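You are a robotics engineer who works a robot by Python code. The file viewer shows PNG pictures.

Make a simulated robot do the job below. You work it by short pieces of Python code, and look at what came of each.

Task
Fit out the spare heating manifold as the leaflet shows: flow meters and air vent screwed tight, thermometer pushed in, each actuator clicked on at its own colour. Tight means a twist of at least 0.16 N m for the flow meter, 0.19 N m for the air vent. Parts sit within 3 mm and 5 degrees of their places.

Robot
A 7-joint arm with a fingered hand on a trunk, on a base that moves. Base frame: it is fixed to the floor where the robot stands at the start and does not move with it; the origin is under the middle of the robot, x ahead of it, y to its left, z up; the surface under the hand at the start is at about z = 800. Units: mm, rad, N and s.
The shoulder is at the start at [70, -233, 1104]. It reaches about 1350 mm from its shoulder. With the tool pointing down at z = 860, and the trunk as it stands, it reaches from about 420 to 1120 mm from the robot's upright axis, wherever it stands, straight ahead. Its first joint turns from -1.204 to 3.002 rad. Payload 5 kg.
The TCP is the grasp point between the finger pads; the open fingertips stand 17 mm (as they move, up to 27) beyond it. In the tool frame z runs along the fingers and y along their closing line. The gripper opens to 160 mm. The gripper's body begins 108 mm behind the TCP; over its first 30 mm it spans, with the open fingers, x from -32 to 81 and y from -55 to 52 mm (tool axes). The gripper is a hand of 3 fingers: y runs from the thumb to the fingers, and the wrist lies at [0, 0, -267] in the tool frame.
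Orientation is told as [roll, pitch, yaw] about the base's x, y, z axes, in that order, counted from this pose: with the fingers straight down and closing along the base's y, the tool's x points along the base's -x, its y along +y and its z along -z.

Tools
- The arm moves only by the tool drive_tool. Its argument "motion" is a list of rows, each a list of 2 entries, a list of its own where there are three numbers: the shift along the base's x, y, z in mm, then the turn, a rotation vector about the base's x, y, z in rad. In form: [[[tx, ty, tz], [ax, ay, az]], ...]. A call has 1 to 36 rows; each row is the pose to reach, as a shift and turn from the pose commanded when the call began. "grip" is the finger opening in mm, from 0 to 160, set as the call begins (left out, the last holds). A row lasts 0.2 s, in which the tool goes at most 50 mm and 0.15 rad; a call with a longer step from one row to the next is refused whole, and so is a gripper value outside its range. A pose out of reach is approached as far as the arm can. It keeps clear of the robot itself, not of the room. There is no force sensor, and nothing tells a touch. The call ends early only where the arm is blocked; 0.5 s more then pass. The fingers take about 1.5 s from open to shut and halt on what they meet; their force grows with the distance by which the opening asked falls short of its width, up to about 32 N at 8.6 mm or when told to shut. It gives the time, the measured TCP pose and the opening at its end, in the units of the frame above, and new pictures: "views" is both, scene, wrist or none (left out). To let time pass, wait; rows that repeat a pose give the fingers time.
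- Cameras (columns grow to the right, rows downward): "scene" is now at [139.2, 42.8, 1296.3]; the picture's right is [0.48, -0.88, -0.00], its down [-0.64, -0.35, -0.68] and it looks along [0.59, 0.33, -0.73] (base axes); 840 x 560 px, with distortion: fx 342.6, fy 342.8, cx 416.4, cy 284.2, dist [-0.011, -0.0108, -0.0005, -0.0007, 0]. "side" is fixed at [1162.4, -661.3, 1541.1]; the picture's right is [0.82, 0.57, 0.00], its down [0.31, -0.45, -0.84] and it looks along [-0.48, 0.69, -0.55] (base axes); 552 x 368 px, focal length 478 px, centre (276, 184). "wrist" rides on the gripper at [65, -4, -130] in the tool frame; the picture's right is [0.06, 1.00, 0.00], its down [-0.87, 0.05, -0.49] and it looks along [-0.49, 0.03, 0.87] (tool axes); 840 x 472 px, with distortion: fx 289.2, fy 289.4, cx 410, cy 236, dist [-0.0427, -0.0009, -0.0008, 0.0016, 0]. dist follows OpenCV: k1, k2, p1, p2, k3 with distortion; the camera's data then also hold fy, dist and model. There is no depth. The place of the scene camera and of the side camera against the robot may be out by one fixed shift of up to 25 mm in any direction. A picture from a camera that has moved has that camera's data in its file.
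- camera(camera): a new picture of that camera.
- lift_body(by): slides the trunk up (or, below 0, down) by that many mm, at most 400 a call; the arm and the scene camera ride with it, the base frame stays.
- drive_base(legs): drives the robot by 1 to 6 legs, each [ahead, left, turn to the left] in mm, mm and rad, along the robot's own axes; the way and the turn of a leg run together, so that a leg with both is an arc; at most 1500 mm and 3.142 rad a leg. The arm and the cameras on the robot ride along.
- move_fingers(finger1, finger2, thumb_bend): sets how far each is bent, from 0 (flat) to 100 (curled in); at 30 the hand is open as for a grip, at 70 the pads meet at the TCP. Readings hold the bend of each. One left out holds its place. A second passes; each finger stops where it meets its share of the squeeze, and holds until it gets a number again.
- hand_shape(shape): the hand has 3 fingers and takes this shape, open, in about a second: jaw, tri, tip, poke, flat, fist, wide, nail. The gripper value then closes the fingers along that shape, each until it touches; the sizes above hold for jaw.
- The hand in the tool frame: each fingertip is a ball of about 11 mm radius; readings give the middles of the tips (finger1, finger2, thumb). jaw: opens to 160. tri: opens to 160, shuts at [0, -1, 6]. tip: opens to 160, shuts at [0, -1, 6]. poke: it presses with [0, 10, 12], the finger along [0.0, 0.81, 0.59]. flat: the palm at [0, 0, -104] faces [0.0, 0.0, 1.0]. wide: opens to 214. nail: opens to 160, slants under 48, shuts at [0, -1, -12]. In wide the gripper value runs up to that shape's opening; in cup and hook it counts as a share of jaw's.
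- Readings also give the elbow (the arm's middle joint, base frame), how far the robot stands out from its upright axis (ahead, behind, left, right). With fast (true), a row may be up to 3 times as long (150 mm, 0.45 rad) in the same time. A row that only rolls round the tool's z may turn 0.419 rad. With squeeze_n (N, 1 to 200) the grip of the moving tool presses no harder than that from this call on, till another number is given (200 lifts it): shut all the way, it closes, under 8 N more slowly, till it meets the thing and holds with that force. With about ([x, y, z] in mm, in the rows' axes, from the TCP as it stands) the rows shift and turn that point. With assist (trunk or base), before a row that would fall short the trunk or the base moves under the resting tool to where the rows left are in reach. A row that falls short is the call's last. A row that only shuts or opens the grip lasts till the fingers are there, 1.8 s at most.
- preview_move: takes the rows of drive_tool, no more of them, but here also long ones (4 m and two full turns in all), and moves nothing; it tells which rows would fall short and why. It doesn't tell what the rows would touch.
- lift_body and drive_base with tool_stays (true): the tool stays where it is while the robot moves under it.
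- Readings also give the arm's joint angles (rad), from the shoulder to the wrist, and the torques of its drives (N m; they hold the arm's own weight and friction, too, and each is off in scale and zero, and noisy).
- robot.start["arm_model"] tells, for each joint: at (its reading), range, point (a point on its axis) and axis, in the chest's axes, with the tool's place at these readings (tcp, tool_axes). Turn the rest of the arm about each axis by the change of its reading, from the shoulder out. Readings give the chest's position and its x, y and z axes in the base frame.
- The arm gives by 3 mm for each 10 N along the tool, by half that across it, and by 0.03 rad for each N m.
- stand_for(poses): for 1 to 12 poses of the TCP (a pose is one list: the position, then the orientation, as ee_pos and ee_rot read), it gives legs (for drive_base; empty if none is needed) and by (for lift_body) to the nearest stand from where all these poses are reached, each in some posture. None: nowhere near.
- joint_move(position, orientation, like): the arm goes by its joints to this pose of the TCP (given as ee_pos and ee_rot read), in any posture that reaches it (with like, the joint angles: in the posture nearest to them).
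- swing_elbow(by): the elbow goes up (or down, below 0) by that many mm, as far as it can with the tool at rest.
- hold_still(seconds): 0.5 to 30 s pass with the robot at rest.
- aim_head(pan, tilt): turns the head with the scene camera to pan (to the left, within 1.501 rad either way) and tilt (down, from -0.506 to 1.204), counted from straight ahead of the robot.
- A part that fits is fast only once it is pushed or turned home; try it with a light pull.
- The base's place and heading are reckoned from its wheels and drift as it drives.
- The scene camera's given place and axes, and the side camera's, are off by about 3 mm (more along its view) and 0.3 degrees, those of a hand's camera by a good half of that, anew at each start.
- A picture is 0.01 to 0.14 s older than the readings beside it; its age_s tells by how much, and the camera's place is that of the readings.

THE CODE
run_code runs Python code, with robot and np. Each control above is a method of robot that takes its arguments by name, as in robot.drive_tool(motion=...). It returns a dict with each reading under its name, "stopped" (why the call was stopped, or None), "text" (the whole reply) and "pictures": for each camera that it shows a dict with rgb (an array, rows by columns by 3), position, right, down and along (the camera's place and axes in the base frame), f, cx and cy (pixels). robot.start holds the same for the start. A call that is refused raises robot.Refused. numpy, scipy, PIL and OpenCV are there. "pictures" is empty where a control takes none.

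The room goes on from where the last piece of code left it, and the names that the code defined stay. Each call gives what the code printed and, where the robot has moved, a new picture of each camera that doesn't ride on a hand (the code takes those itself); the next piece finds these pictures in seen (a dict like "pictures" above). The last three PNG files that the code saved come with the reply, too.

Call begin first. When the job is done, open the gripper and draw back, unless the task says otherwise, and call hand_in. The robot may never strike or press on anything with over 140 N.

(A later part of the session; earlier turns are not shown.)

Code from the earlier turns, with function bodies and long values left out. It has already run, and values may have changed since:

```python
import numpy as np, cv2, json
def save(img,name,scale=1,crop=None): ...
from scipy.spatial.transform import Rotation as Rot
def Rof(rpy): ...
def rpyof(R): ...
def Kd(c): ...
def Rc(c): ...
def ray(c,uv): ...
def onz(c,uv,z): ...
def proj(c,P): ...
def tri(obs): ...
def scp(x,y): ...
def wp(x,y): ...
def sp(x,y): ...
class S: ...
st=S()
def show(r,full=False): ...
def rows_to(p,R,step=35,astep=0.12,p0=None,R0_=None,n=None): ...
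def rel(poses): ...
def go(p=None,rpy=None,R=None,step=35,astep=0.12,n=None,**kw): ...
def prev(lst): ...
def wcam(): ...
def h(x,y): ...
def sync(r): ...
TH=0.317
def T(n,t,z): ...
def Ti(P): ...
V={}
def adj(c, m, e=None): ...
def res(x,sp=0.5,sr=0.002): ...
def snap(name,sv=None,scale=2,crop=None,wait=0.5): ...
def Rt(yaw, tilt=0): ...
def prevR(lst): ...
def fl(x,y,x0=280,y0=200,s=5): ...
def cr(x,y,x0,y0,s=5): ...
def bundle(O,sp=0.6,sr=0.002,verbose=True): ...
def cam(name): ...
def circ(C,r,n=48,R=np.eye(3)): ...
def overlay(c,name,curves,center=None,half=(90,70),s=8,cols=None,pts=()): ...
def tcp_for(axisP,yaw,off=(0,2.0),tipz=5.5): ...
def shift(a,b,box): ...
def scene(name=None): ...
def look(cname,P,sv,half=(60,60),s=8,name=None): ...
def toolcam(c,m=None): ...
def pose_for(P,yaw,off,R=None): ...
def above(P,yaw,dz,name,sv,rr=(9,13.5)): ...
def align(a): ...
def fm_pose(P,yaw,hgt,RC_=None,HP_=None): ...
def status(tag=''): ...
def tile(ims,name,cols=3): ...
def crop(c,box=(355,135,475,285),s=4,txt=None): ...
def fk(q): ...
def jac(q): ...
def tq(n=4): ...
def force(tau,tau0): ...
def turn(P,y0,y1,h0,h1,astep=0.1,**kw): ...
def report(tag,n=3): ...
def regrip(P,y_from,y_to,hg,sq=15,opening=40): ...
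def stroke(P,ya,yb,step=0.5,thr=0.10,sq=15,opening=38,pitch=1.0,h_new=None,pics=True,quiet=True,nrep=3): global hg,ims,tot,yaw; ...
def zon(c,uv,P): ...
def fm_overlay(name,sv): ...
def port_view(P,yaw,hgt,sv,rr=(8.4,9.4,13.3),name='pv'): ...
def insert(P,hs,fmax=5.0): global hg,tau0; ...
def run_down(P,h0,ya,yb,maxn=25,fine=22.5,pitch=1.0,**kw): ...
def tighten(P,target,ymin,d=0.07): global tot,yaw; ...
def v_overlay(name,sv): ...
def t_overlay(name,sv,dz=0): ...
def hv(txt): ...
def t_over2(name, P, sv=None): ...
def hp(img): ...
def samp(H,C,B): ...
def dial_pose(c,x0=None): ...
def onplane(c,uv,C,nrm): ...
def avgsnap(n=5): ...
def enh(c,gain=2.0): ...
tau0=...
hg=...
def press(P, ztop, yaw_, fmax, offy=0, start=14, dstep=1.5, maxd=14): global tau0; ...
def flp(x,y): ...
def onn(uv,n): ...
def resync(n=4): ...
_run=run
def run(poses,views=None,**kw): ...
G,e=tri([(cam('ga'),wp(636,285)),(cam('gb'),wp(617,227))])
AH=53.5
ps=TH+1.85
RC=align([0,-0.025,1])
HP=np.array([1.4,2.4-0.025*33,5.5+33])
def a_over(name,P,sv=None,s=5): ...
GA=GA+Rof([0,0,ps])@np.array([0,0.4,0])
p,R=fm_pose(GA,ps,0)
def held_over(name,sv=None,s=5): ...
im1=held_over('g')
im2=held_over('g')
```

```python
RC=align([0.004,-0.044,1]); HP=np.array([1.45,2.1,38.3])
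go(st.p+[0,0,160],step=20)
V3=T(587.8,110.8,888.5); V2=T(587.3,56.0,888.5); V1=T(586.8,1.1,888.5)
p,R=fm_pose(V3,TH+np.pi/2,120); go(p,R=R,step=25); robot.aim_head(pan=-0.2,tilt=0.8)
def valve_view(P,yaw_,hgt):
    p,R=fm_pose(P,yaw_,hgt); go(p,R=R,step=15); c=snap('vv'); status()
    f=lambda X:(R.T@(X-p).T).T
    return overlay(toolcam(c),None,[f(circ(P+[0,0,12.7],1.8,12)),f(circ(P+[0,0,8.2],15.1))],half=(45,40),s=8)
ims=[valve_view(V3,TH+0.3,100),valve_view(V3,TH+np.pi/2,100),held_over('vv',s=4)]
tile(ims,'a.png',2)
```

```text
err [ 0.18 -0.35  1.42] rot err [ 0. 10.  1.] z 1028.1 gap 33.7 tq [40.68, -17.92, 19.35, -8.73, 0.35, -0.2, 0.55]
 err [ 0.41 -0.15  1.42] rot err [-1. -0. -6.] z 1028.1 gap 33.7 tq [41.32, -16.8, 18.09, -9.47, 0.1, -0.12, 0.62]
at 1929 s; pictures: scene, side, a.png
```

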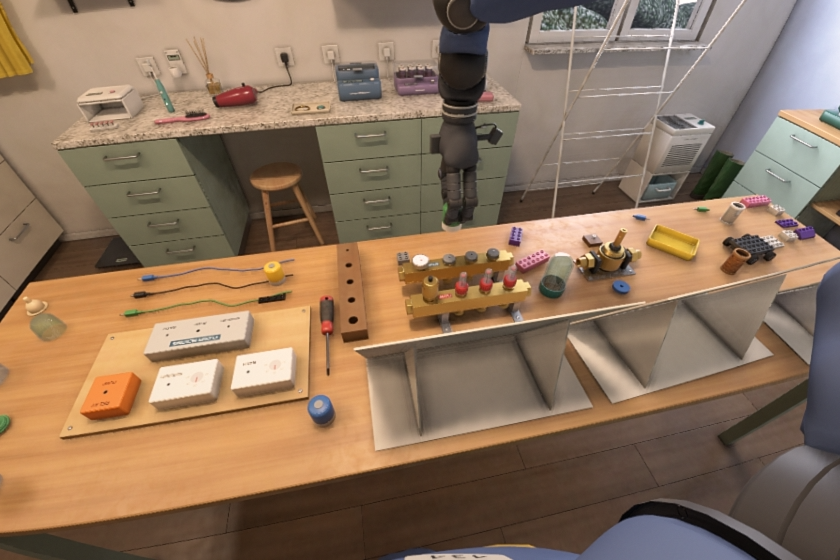

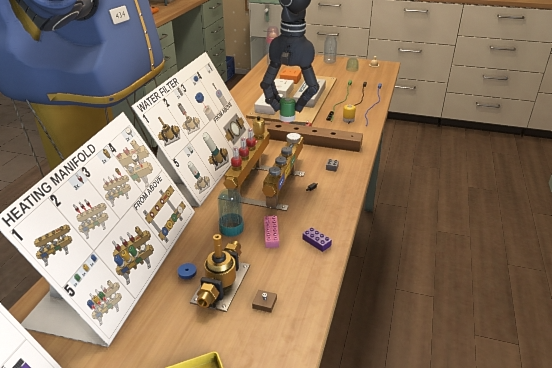

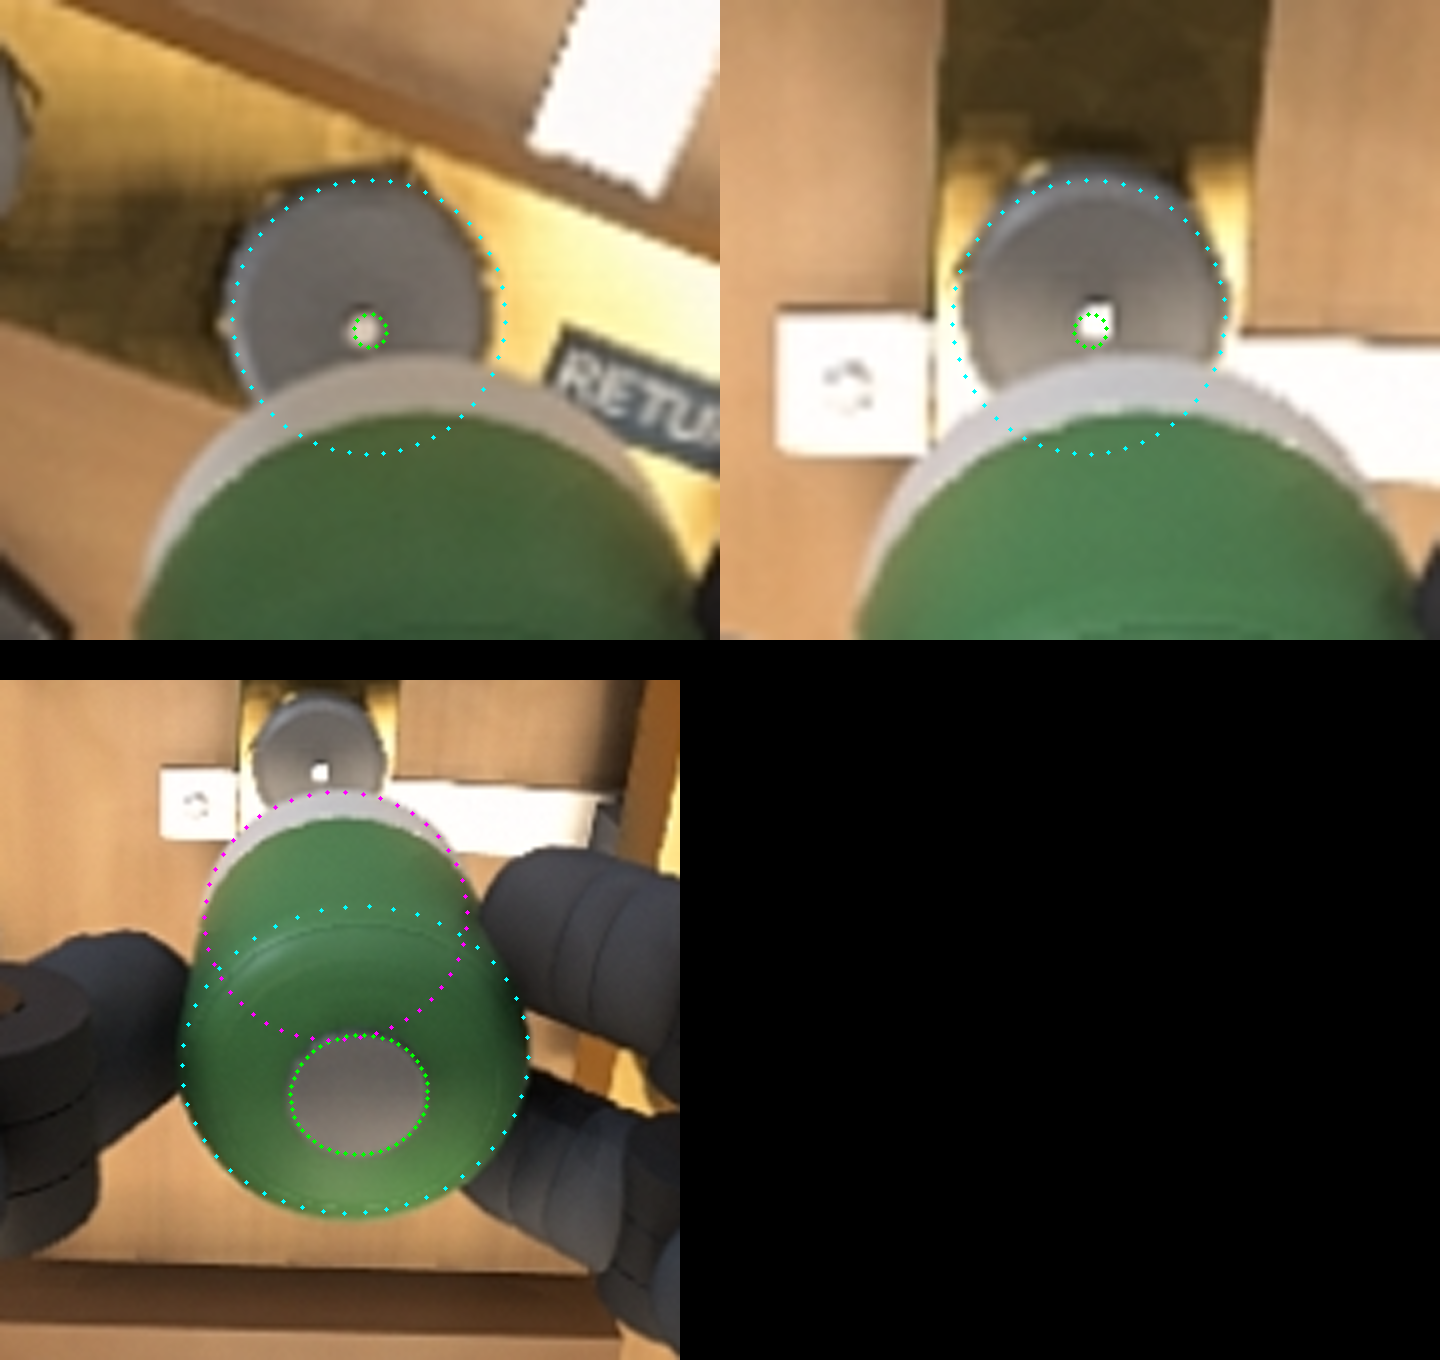

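```python
V3=V3+T(-0.6,-0.7,0); yaw=TH+np.pi/2
def push_on(P,hs,fmax,lat=9):
    global tau0,hg
    ims=[]
    for i,hh in enumerate(hs):
        p,R=fm_pose(P,yaw,hh); go(p,R=R,step=2 if hh<20 else 12); hg=hh
        m,_=tq(4)
        if hh>=16: tau0=m if i==0 else (m+tau0)/2
        F=force(m,tau0); c=snap('x'); 
        if hh>=16: V['ref']=c
        print('h',hh,'z err %.1f'%(st.last['ee_pos'][2]-st.p[2]),'foot h %.1f'%(hh+st.last['ee_pos'][2]-st.p[2]),'F',F,'gap',st.last['finger_gap'],'top px',shift(V['ref']['rgb'],c['rgb'],(392,212,444,256)))
        ims.append(crop(c,(345,125,490,280),s=3,txt=hh))
        if F[2]>fmax or np.abs(F[:2]).max()>lat: break
    return ims
ims=push_on(V3,(30,18,12,9,7,5,3,1.5,0,-1.5),12); tile(ims,'a.png',4)
```

```text
h 30 z err 1.7 foot h 31.7 F [-0. -0. -0. -0.] gap 33.7 top px [0.   0.01]
h 18 z err 1.1 foot h 19.1 F [ 0.09 -0.03 -0.45  0.01] gap 33.7 top px [0.   0.01]
h 12 z err 0.6 foot h 12.6 F [ 0.09  0.2  -0.1  -0.07] gap 32.1 top px [-1.87 -0.4 ]
h 9 z err 0.5 foot h 9.5 F [ 0.25  0.15 -0.23 -0.05] gap 32.1 top px [-1.87 -0.4 ]
h 7 z err 1.7 foot h 8.7 F [ 0.35 -0.13  0.05 -0.05] gap 32.1 top px [-1.83 -0.27]
h 5 z err 0.9 foot h 5.9 F [ 0.49 -0.64 -0.89 -0.06] gap 32.1 top px [-1.96  0.  ]
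h 3 z err 1.1 foot h 4.1 F [ 2.01 -1.07  0.52  0.01] gap 31.4 top px [-0.68  0.08]
h 1.5 z err 0.6 foot h 2.1 F [ 2.61 -0.88 -0.54 -0.  ] gap 31.6 top px [-0.35 -0.16]
h 0 z err 2.6 foot h 2.6 F [ 1.   -0.43 -0.    0.01] gap 31.6 top px [-0.29 -0.33]
h -1.5 z err 1.4 foot h -0.1 F [ 2.22 -0.39  2.13 -0.03] gap 31.4 top px [-0.04  0.06]
at 1962 s; pictures: scene, side, a.png
```

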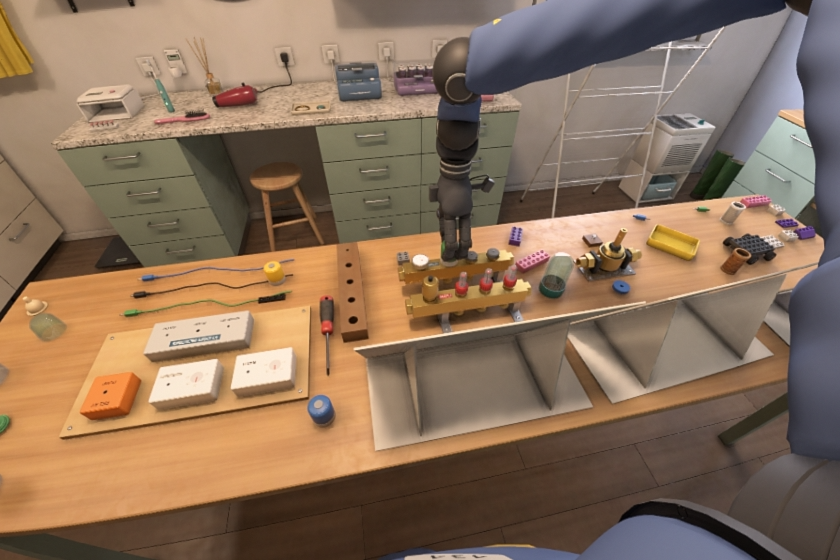

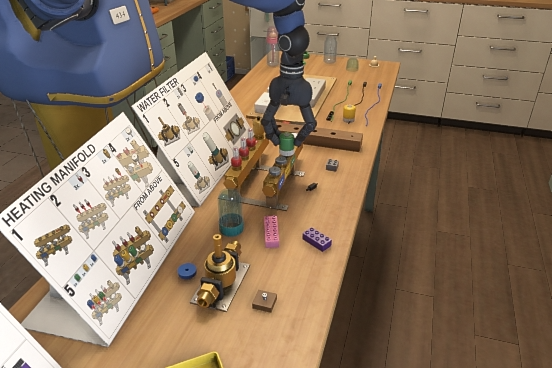

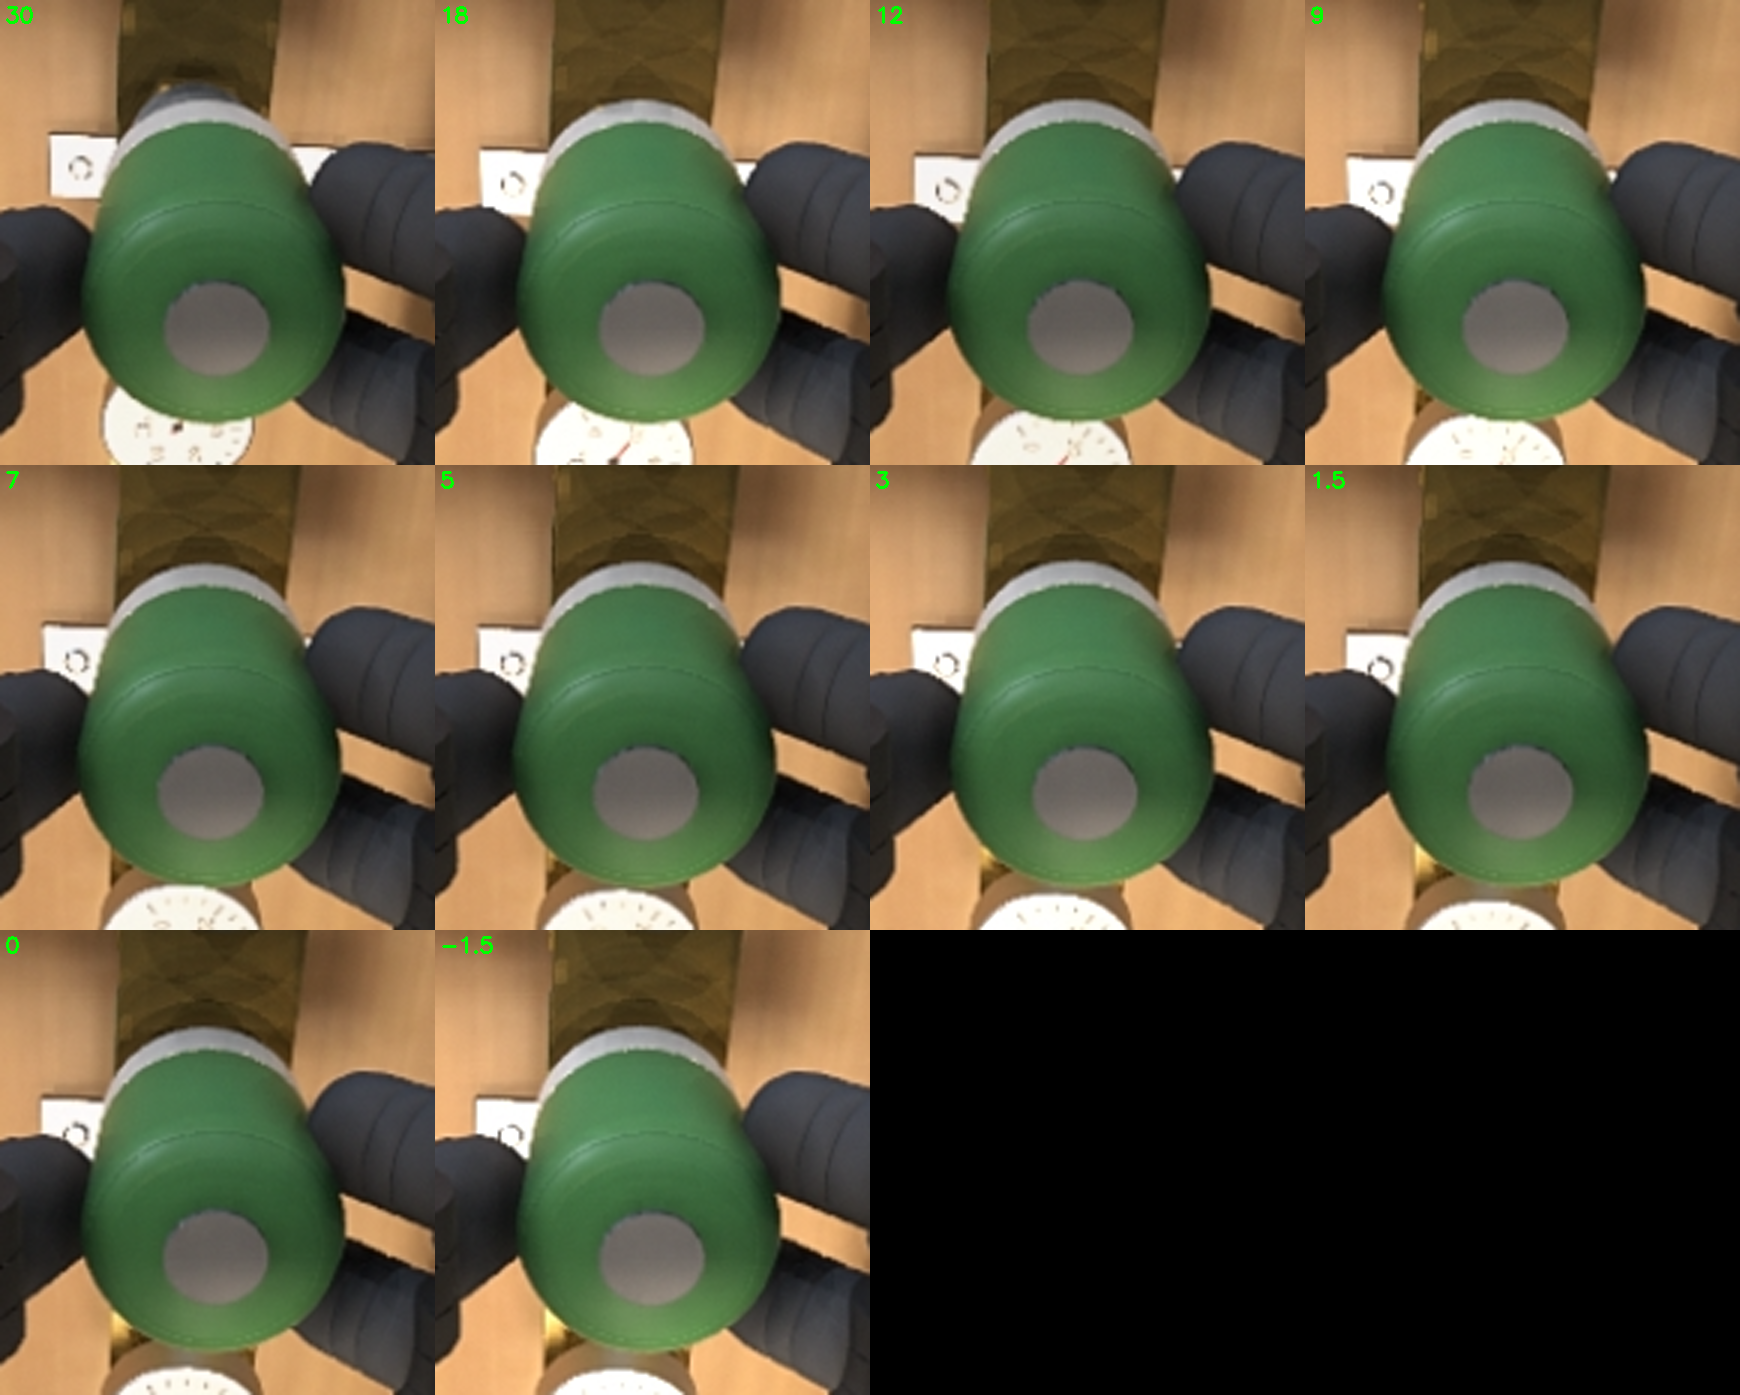

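```python
ims=push_on(V3,(-2.5,-3.5,-4.5,-5.5,-6.5,-7.5,-8.5,-9.5,-10.5),20); tile(ims,'a.png',5)
```

```text
h -2.5 z err 2.7 foot h 0.2 F [ 0.98 -2.54  6.44 -0.05] gap 31.6 top px [ 0.79 -0.24]
h -3.5 z err 3.4 foot h -0.1 F [ 0.03 -1.57  6.91 -0.02] gap 32.4 top px [0.93 0.07]
h -4.5 z err 4.2 foot h -0.3 F [ 1.56 -2.29  9.73 -0.02] gap 32.8 top px [0.47 0.18]
h -5.5 z err 5.0 foot h -0.5 F [-0.62 -2.27 12.39  0.  ] gap 32.8 top px [1.07 0.57]
h -6.5 z err 7.0 foot h 0.5 F [ 0.75 -2.97 15.21  0.02] gap 32.8 top px [0.68 0.73]
h -7.5 z err 7.8 foot h 0.3 F [-1.26 -2.59 15.51 -0.06] gap 33.9 top px [0.9 0.9]
h -8.5 z err 8.5 foot h 0.0 F [-1.61 -2.56 17.38 -0.03] gap 34.0 top px [1.25 0.94]
h -9.5 z err 8.0 foot h -1.5 F [ 1.01 -3.57 20.38  0.05] gap 34.8 top px [1.65 1.38]
at 1986 s; pictures: scene, side
```

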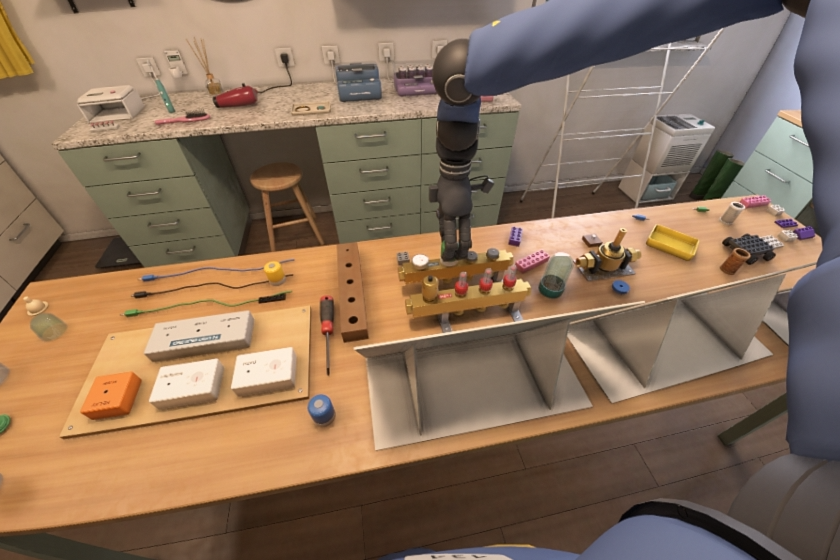

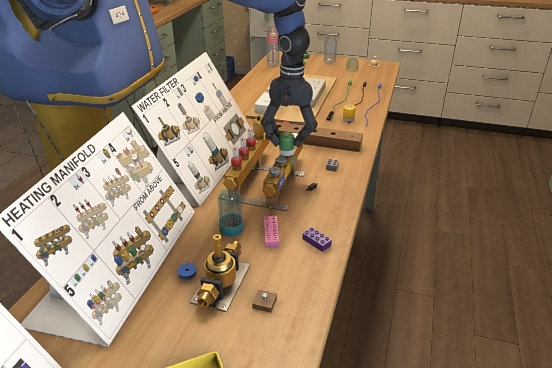

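```python
def pull(P,hs,fmin=-6):
    global hg
    for hh in hs:
        p,R=fm_pose(P,yaw,hh); go(p,R=R,step=1.5); hg=hh
        m,_=tq(4); F=force(m,tau0); c=snap('x')
        print('h',hh,'foot h %.1f'%(hh+st.last['ee_pos'][2]-st.p[2]),'F',F,'gap',st.last['finger_gap'],'top px',shift(V['ref']['rgb'],c['rgb'],(392,212,444,256)))
        if F[2]<fmin: return True
    return False
print(pull(V3,(-5,-2,-0.5,1,2,3,4)))
```

```text
h -5 foot h -1.0 F [ 2.   -2.91 11.01 -0.04] gap 34.6 top px [1.52 1.03]
h -2 foot h -0.4 F [ 2.82 -1.27  3.43 -0.05] gap 34.5 top px [1.25 0.48]
h -0.5 foot h -0.2 F [ 0.37 -0.84 -0.06 -0.03] gap 34.4 top px [1.79 0.28]
h 1 foot h 0.1 F [-0.29 -0.81 -3.48 -0.06] gap 34.1 top px [ 1.82 -0.01]
h 2 foot h 2.1 F [ 1.18 -1.25 -6.65 -0.05] gap 34.0 top px [ 1.4 -0.4]
True
at 2001 s; pictures: scene, side
```

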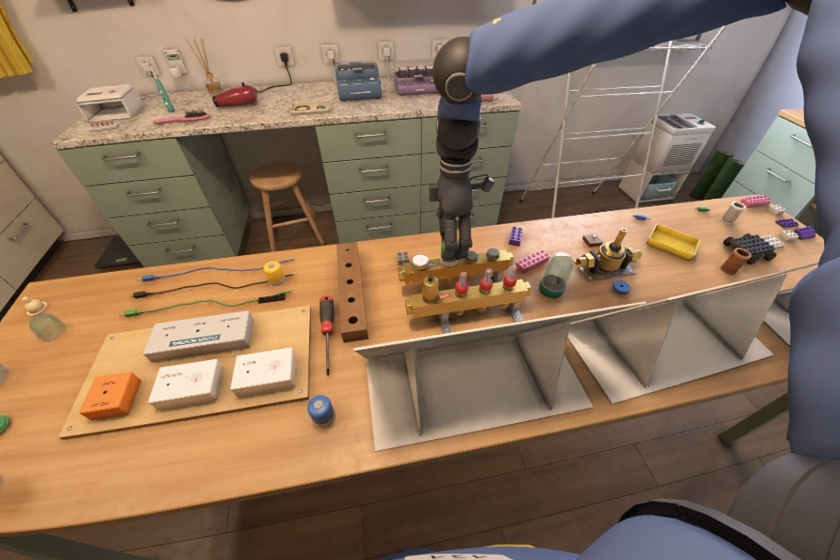

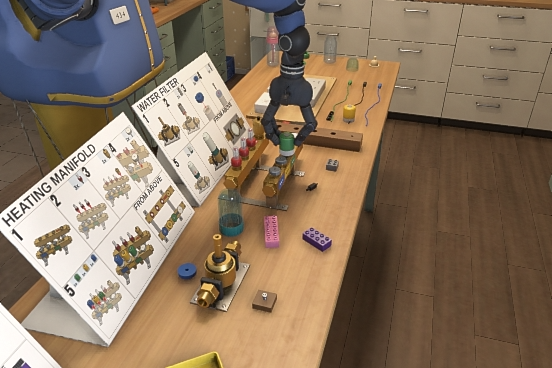

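```python
push_on(V3,(-1,-4,-7),30); p,R=fm_pose(V3,yaw,-0.5); go(p,R=R,step=2)
go(grip=52); snap('x'); im0=a_over('x',V3,s=4)
go(st.p+[0,0,60],step=8); go(st.p+[0,0,50],step=20)
RC=align([0,-0.035,1]); HP=np.array([1.4,2.6-0.035*33,38.5])
YA=T(693.0,537.0,802.5); ps=TH+np.pi/2
p,R=fm_pose(YA,ps,190); go(p,R=R,grip=62); p,R=fm_pose(YA,ps,70); go(p,R=R,step=20); snap('g'); status(); im1=a_over('g',YA,s=4); tile([im0,im1],'a.png',2); save(V['g']['rgb'],'b.png',1.5)
```

```text
h -1 z err 2.8 foot h 1.8 F [ 1.9  -2.28  0.41 -0.07] gap 34.0 top px [ 1.16 -0.2 ]
h -4 z err 3.2 foot h -0.8 F [ 0.76 -3.25  6.29 -0.03] gap 34.0 top px [1.  0.1]
h -7 z err 5.8 foot h -1.2 F [-0.24 -3.92 13.02 -0.01] gap 34.0 top px [1.18 0.52]
 err [-0.9  -0.19  0.27] rot err [-4.  4. -7.] z 911.2 gap 62.4 tq [50.22, -0.37, 15.85, -11.19, 0.19, -0.2, 0.51]
at 2022 s; pictures: scene, side, a.png, b.png
```

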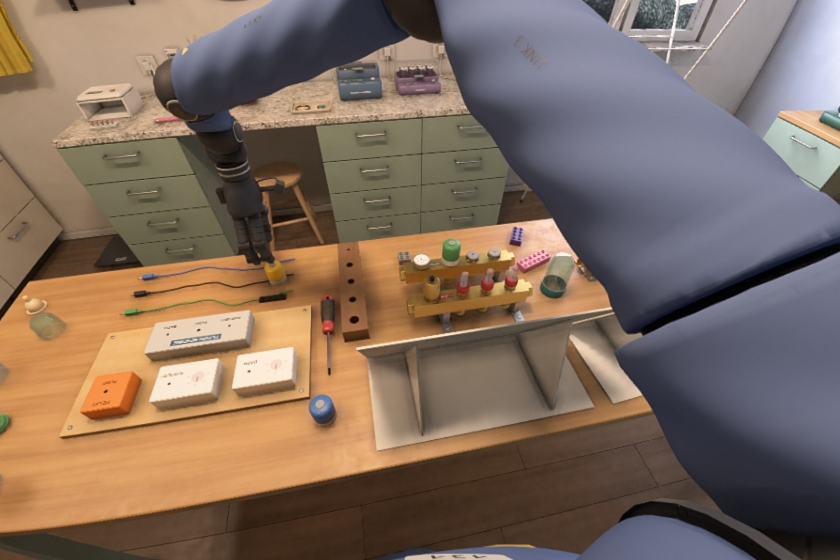

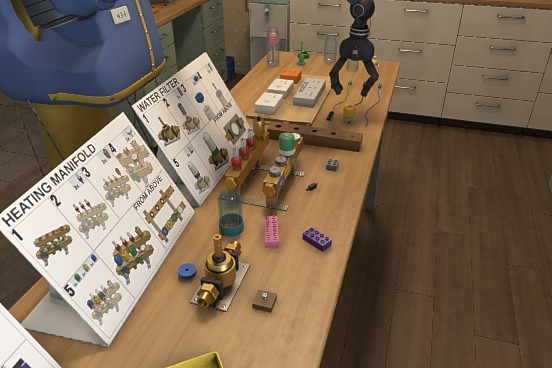

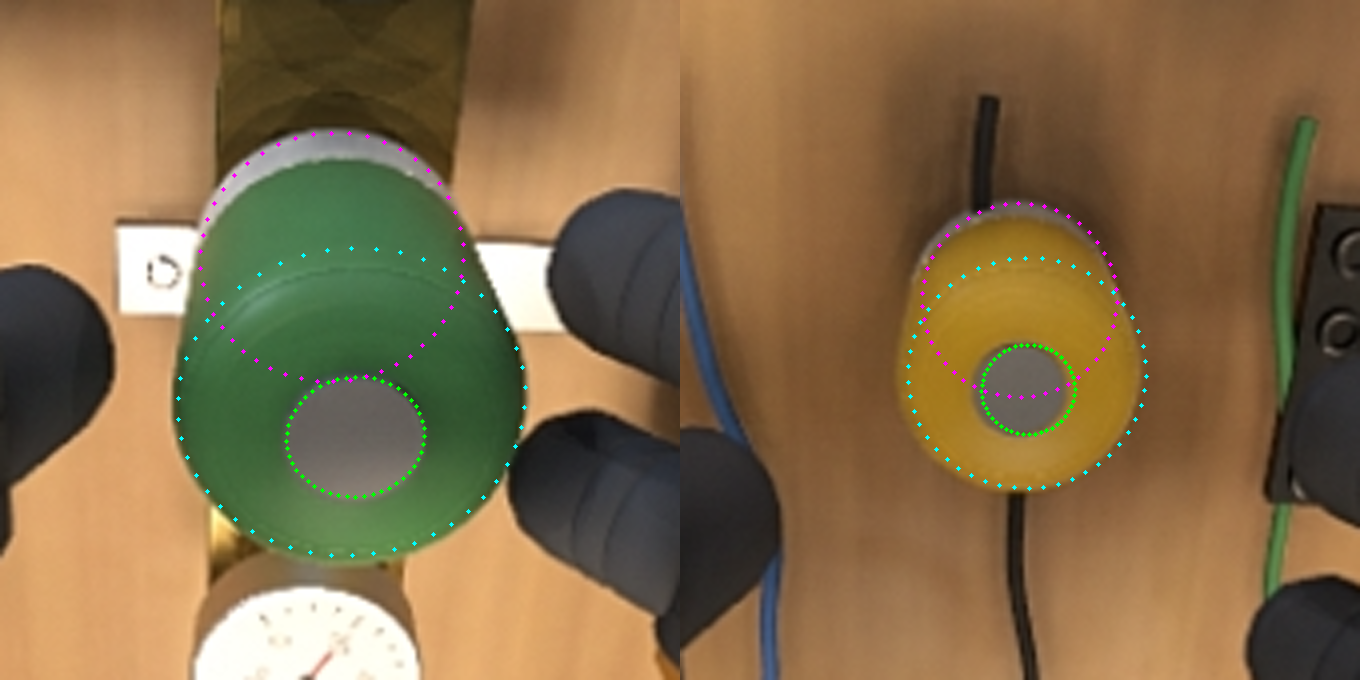

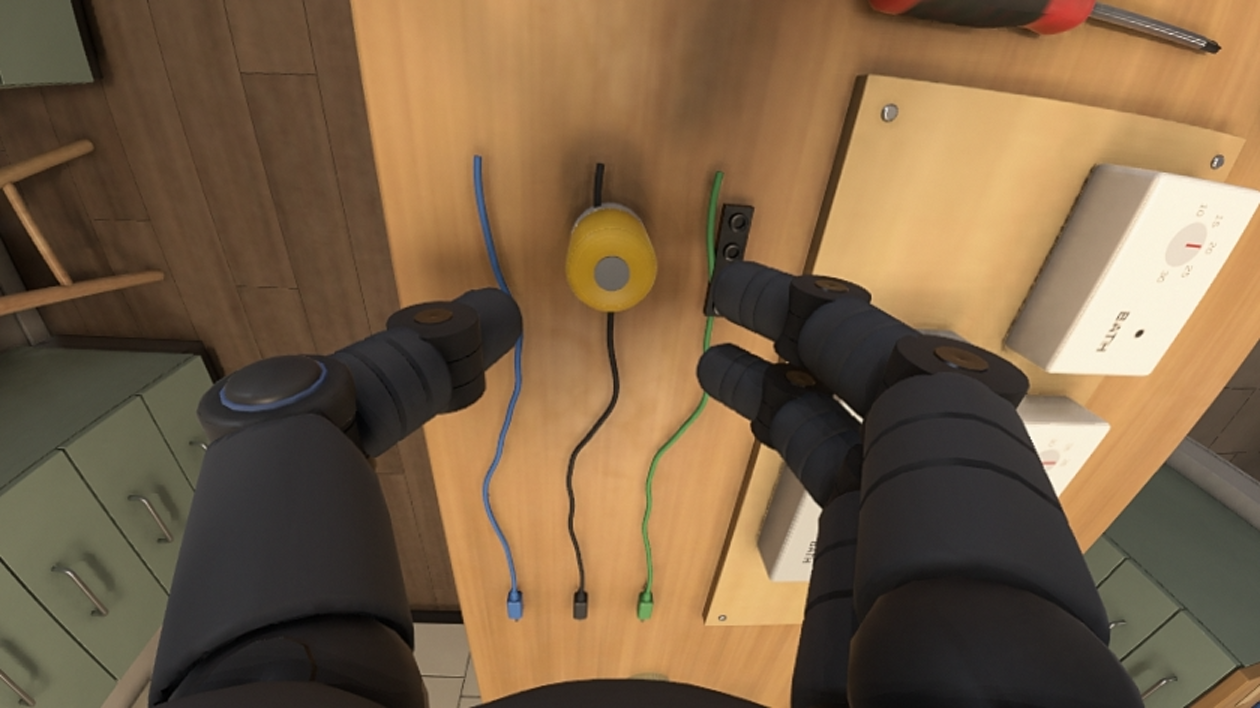

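```python
import inspect
print(RC,HP,YA,Ti(YA),ps)
status()
```

```text
[[ 1.   -0.    0.  ]
 [ 0.    1.    0.03]
 [-0.   -0.03  1.  ]] [ 1.4   1.45 38.5 ] [491.08 726.26 802.5 ] [693.  537.  802.5] 1.8877963267948965
 err [-0.9  -0.19  0.27] rot err [-4.  4. -7.] z 911.2 gap 62.4 tq [50.22, -0.37, 15.85, -11.19, 0.19, -0.2, 0.51]
at 2022 s; pictures: none, as the robot has not moved
```

```python
YA=YA+Rof([0,0,ps])@np.array([0,-1.3,0])
print(Ti(YA))
ims=[]
for hh,g in ((70,62),(35,58)):
    p,R=fm_pose(YA,ps,hh); go(p,R=R,step=15,grip=g); snap('g'); status()
    ims.append(a_over('g',YA))
tile(ims,'a.png',2)
save(V['g']['rgb'],'b.png',2)
```

```text
[694.3 537.  802.5]
 err [-0.08  0.48  0.87] rot err [-4.  4. -7.] z 911.8 gap 62.4 tq [50.88, -0.56, 15.82, -11.19, 0.22, -0.25, 0.6]
 err [-1.03 -0.47  0.87] rot err [-4.  4. -7.] z 876.8 gap 58.0 tq [50.74, -1.72, 15.71, -10.82, 0.09, -0.17, 0.53]
at 2024 s; pictures: scene, side, a.png, b.png
```

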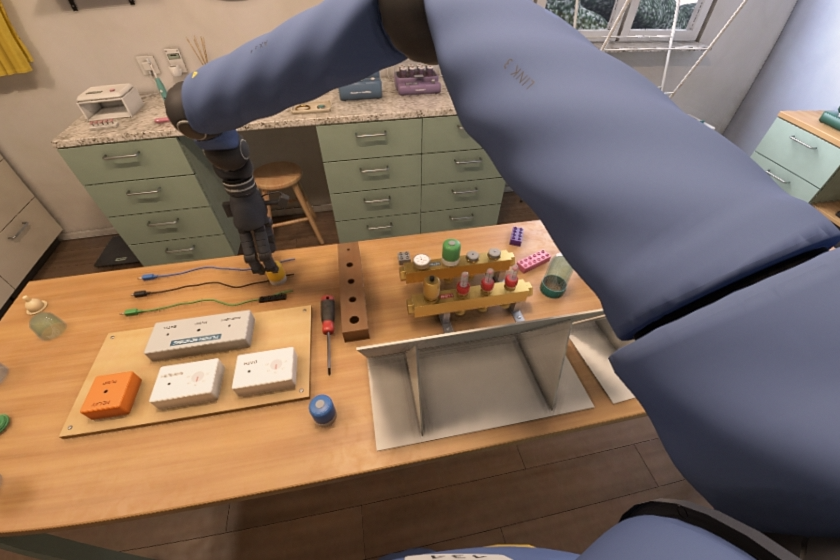

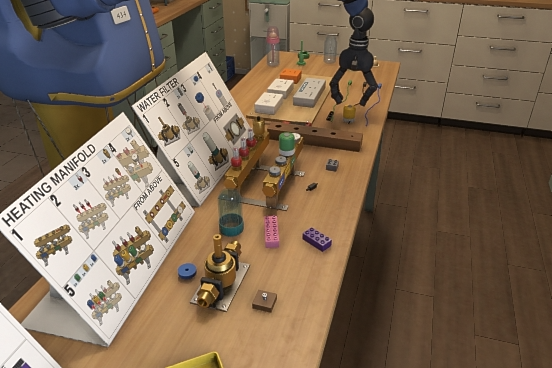

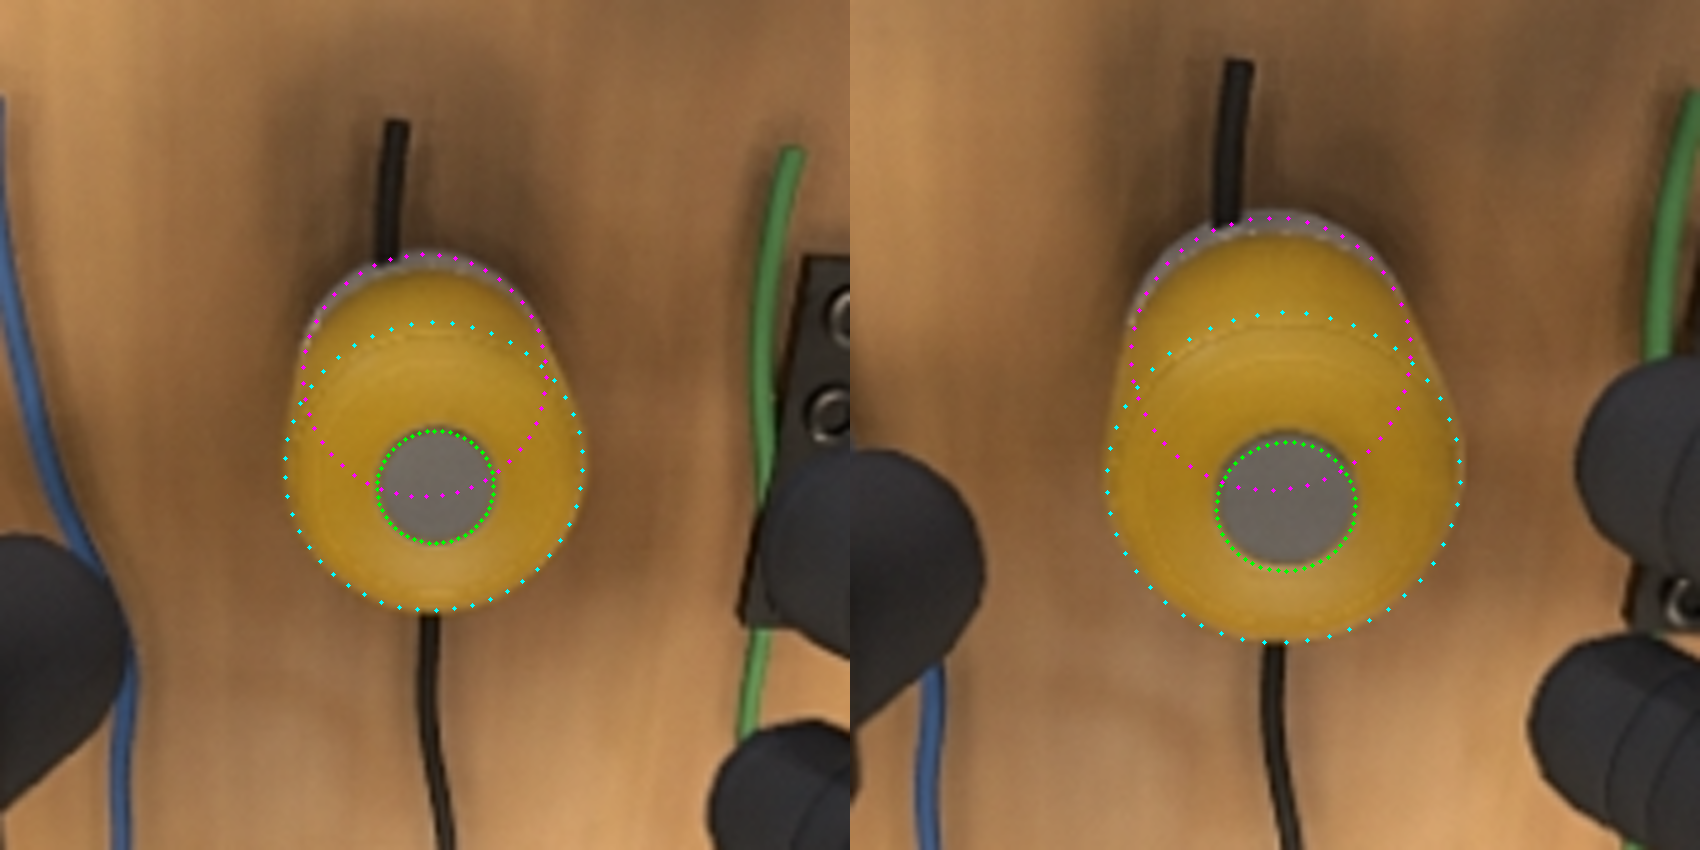

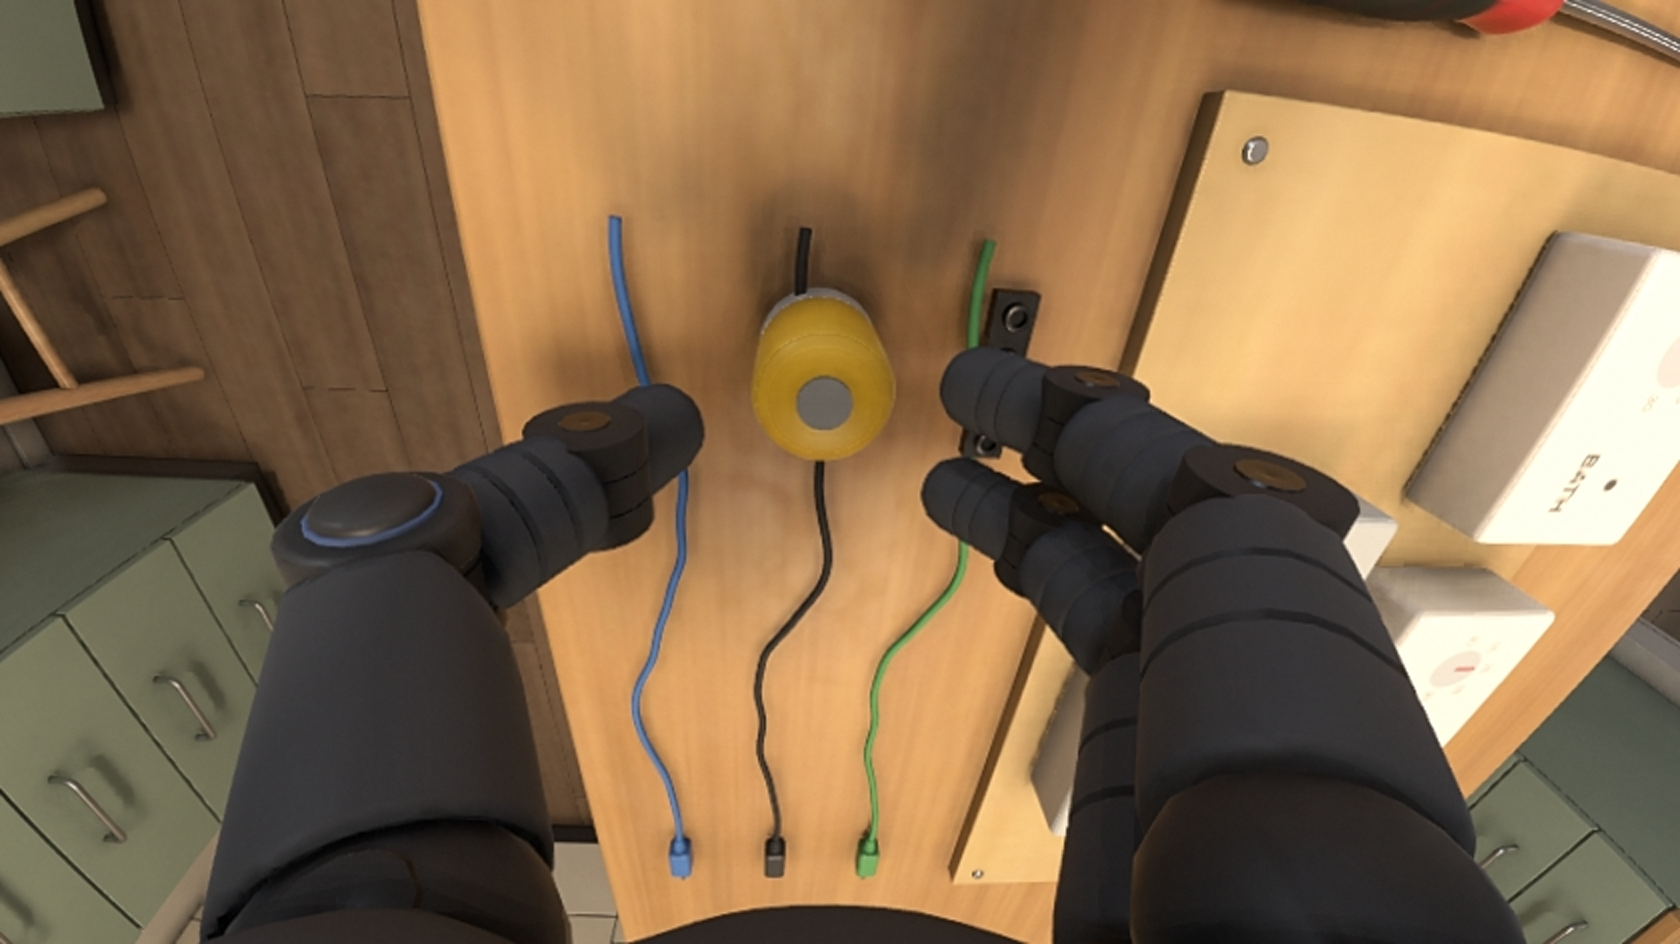

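```python
ims=[]
for hh,g in ((15,54),(0,54)):
    p,R=fm_pose(YA,ps,hh); go(p,R=R,step=10,grip=g); snap('g'); status()
ims.append(a_over('g',YA))
go(grip=0,squeeze_n=6); robot.hold_still(seconds=1); snap('g'); status(); ims.append(held_over('g'))
go(grip=0,squeeze_n=18); robot.hold_still(seconds=0.6); snap('g'); status()
p,R=fm_pose(YA,ps,10); go(p,R=R,step=3); snap('g'); status(); ims.append(held_over('g'))
tile([im.resize((600,600)) if hasattr(im,'resize') and not isinstance(im,np.ndarray) else im for im in ims],'a.png',3)
save(V['g']['rgb'],'b.png',2)
```

```text
err [-0.33 -0.28  0.47] rot err [-4.  4. -7.] z 856.4 gap 52.2 tq [51.3, -1.97, 16.28, -9.72, 0.16, -0.18, 0.55]
 err [0.2  0.39 0.47] rot err [-4.  4. -7.] z 841.4 gap 52.2 tq [51.25, -1.82, 15.54, -10.09, 0.32, -0.31, 0.53]
 err [ 0.23  0.17 -0.03] rot err [-4.  4. -7.] z 840.9 gap 33.9 tq [52.7, -1.93, 16.64, -9.79, 0.17, -0.04, 0.54]
 err [0.23 0.17 0.07] rot err [-4.  4. -7.] z 841.0 gap 32.0 tq [51.88, -2.6, 16.75, -10.33, 0.25, -0.18, 0.62]
 err [-0.81  0.19  1.87] rot err [-4.  4. -7.] z 852.8 gap 32.0 tq [52.3, -2.79, 15.3, -10.22, 0.1, -0.24, 0.55]
at 2033 s; pictures: scene, side, b.png
```

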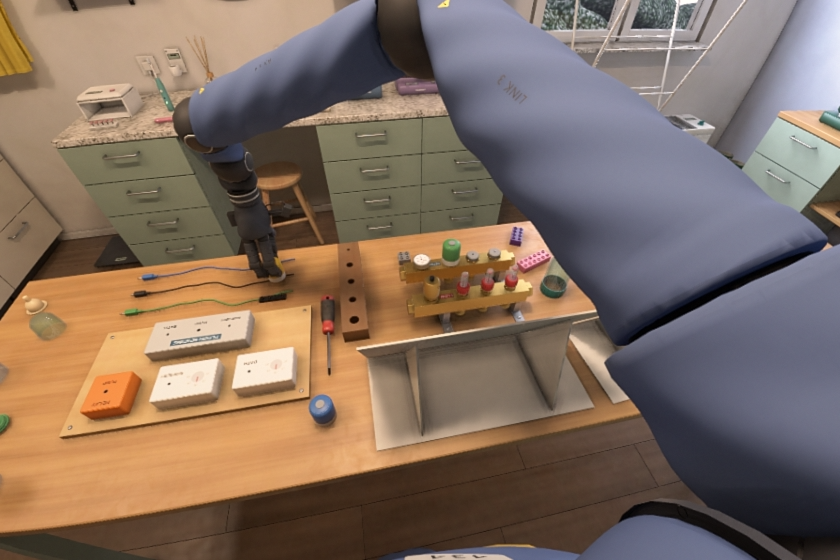

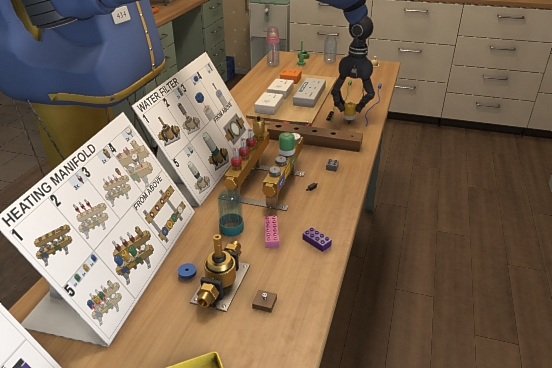

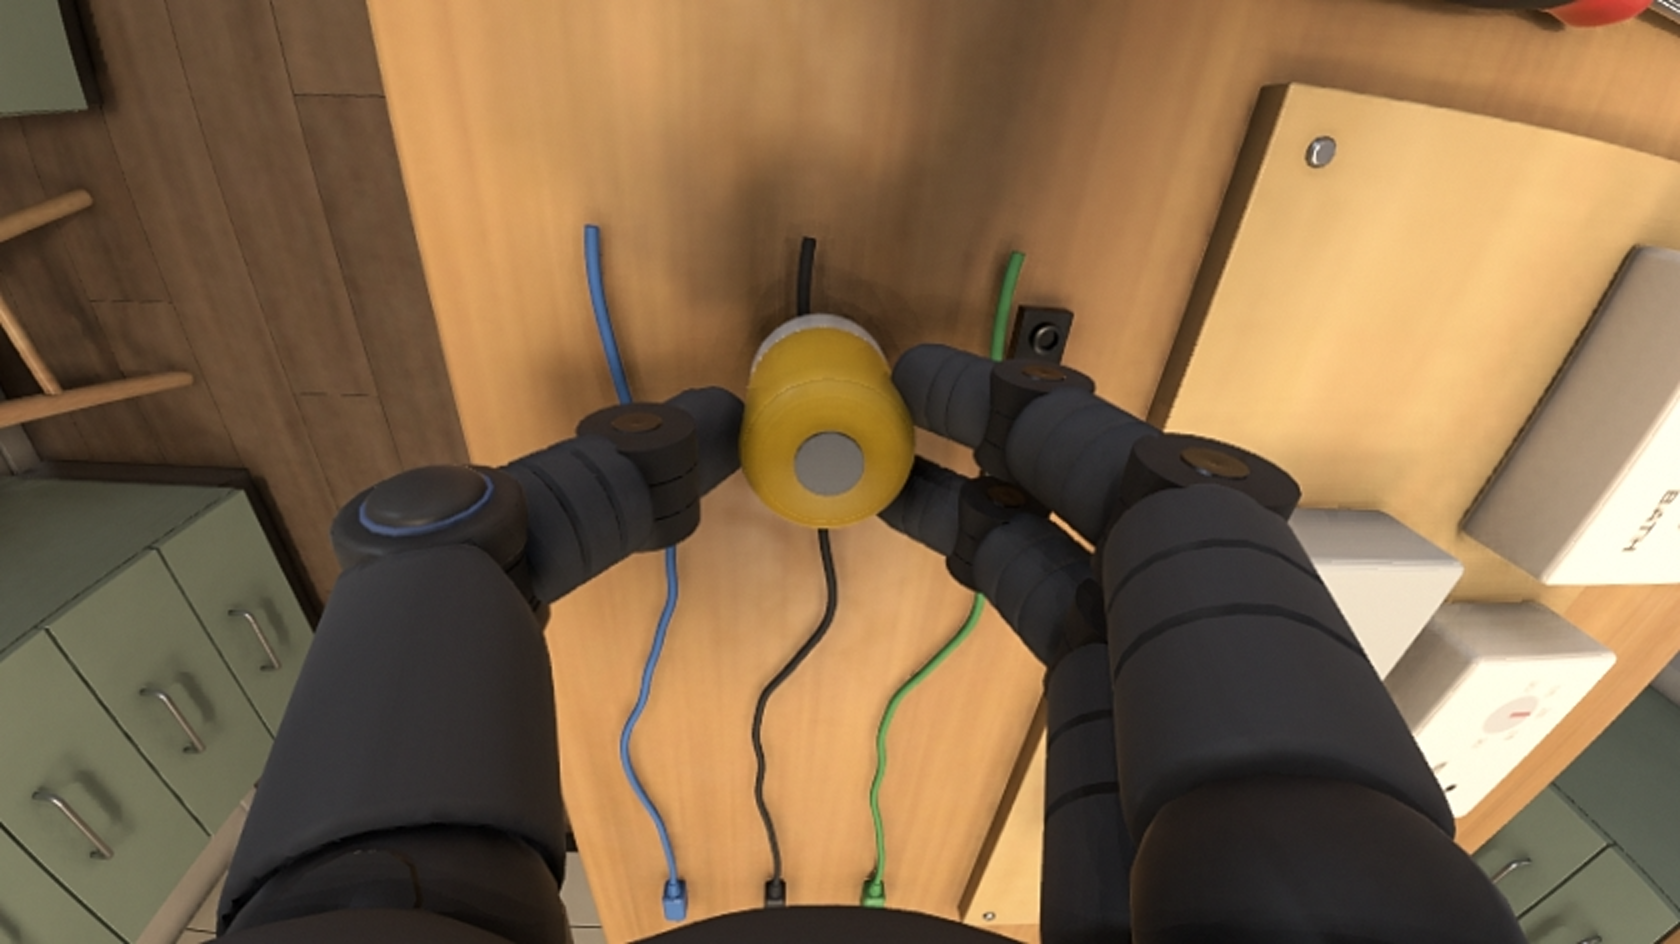

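```python
p,R=fm_pose(YA,ps,40); go(p,R=R,step=8); snap('g'); status()
print(V['g']['tips'])
ims.append(held_over('g'))
print([ (type(i), getattr(i,'shape',None)) for i in ims])
tile([ims[1],ims[3]],'a.png',2)
save(V['g']['rgb'],'b.png',2)
```

```text
err [-0.84  0.1   0.67] rot err [-4.  4. -7.] z 881.6 gap 32.0 tq [52.48, -1.95, 15.64, -10.97, 0.16, -0.15, 0.5]
[[15.0, 27.2, 5.8], [-14.7, 25.2, 6.1], [0.0, -28.5, 4.9]]
[(<class 'numpy.ndarray'>, (850, 850, 3)), (<class 'numpy.ndarray'>, (850, 850, 3)), (<class 'numpy.ndarray'>, (850, 850, 3)), (<class 'numpy.ndarray'>, (850, 850, 3))]
at 2035 s; pictures: scene, side, a.png, b.png
```

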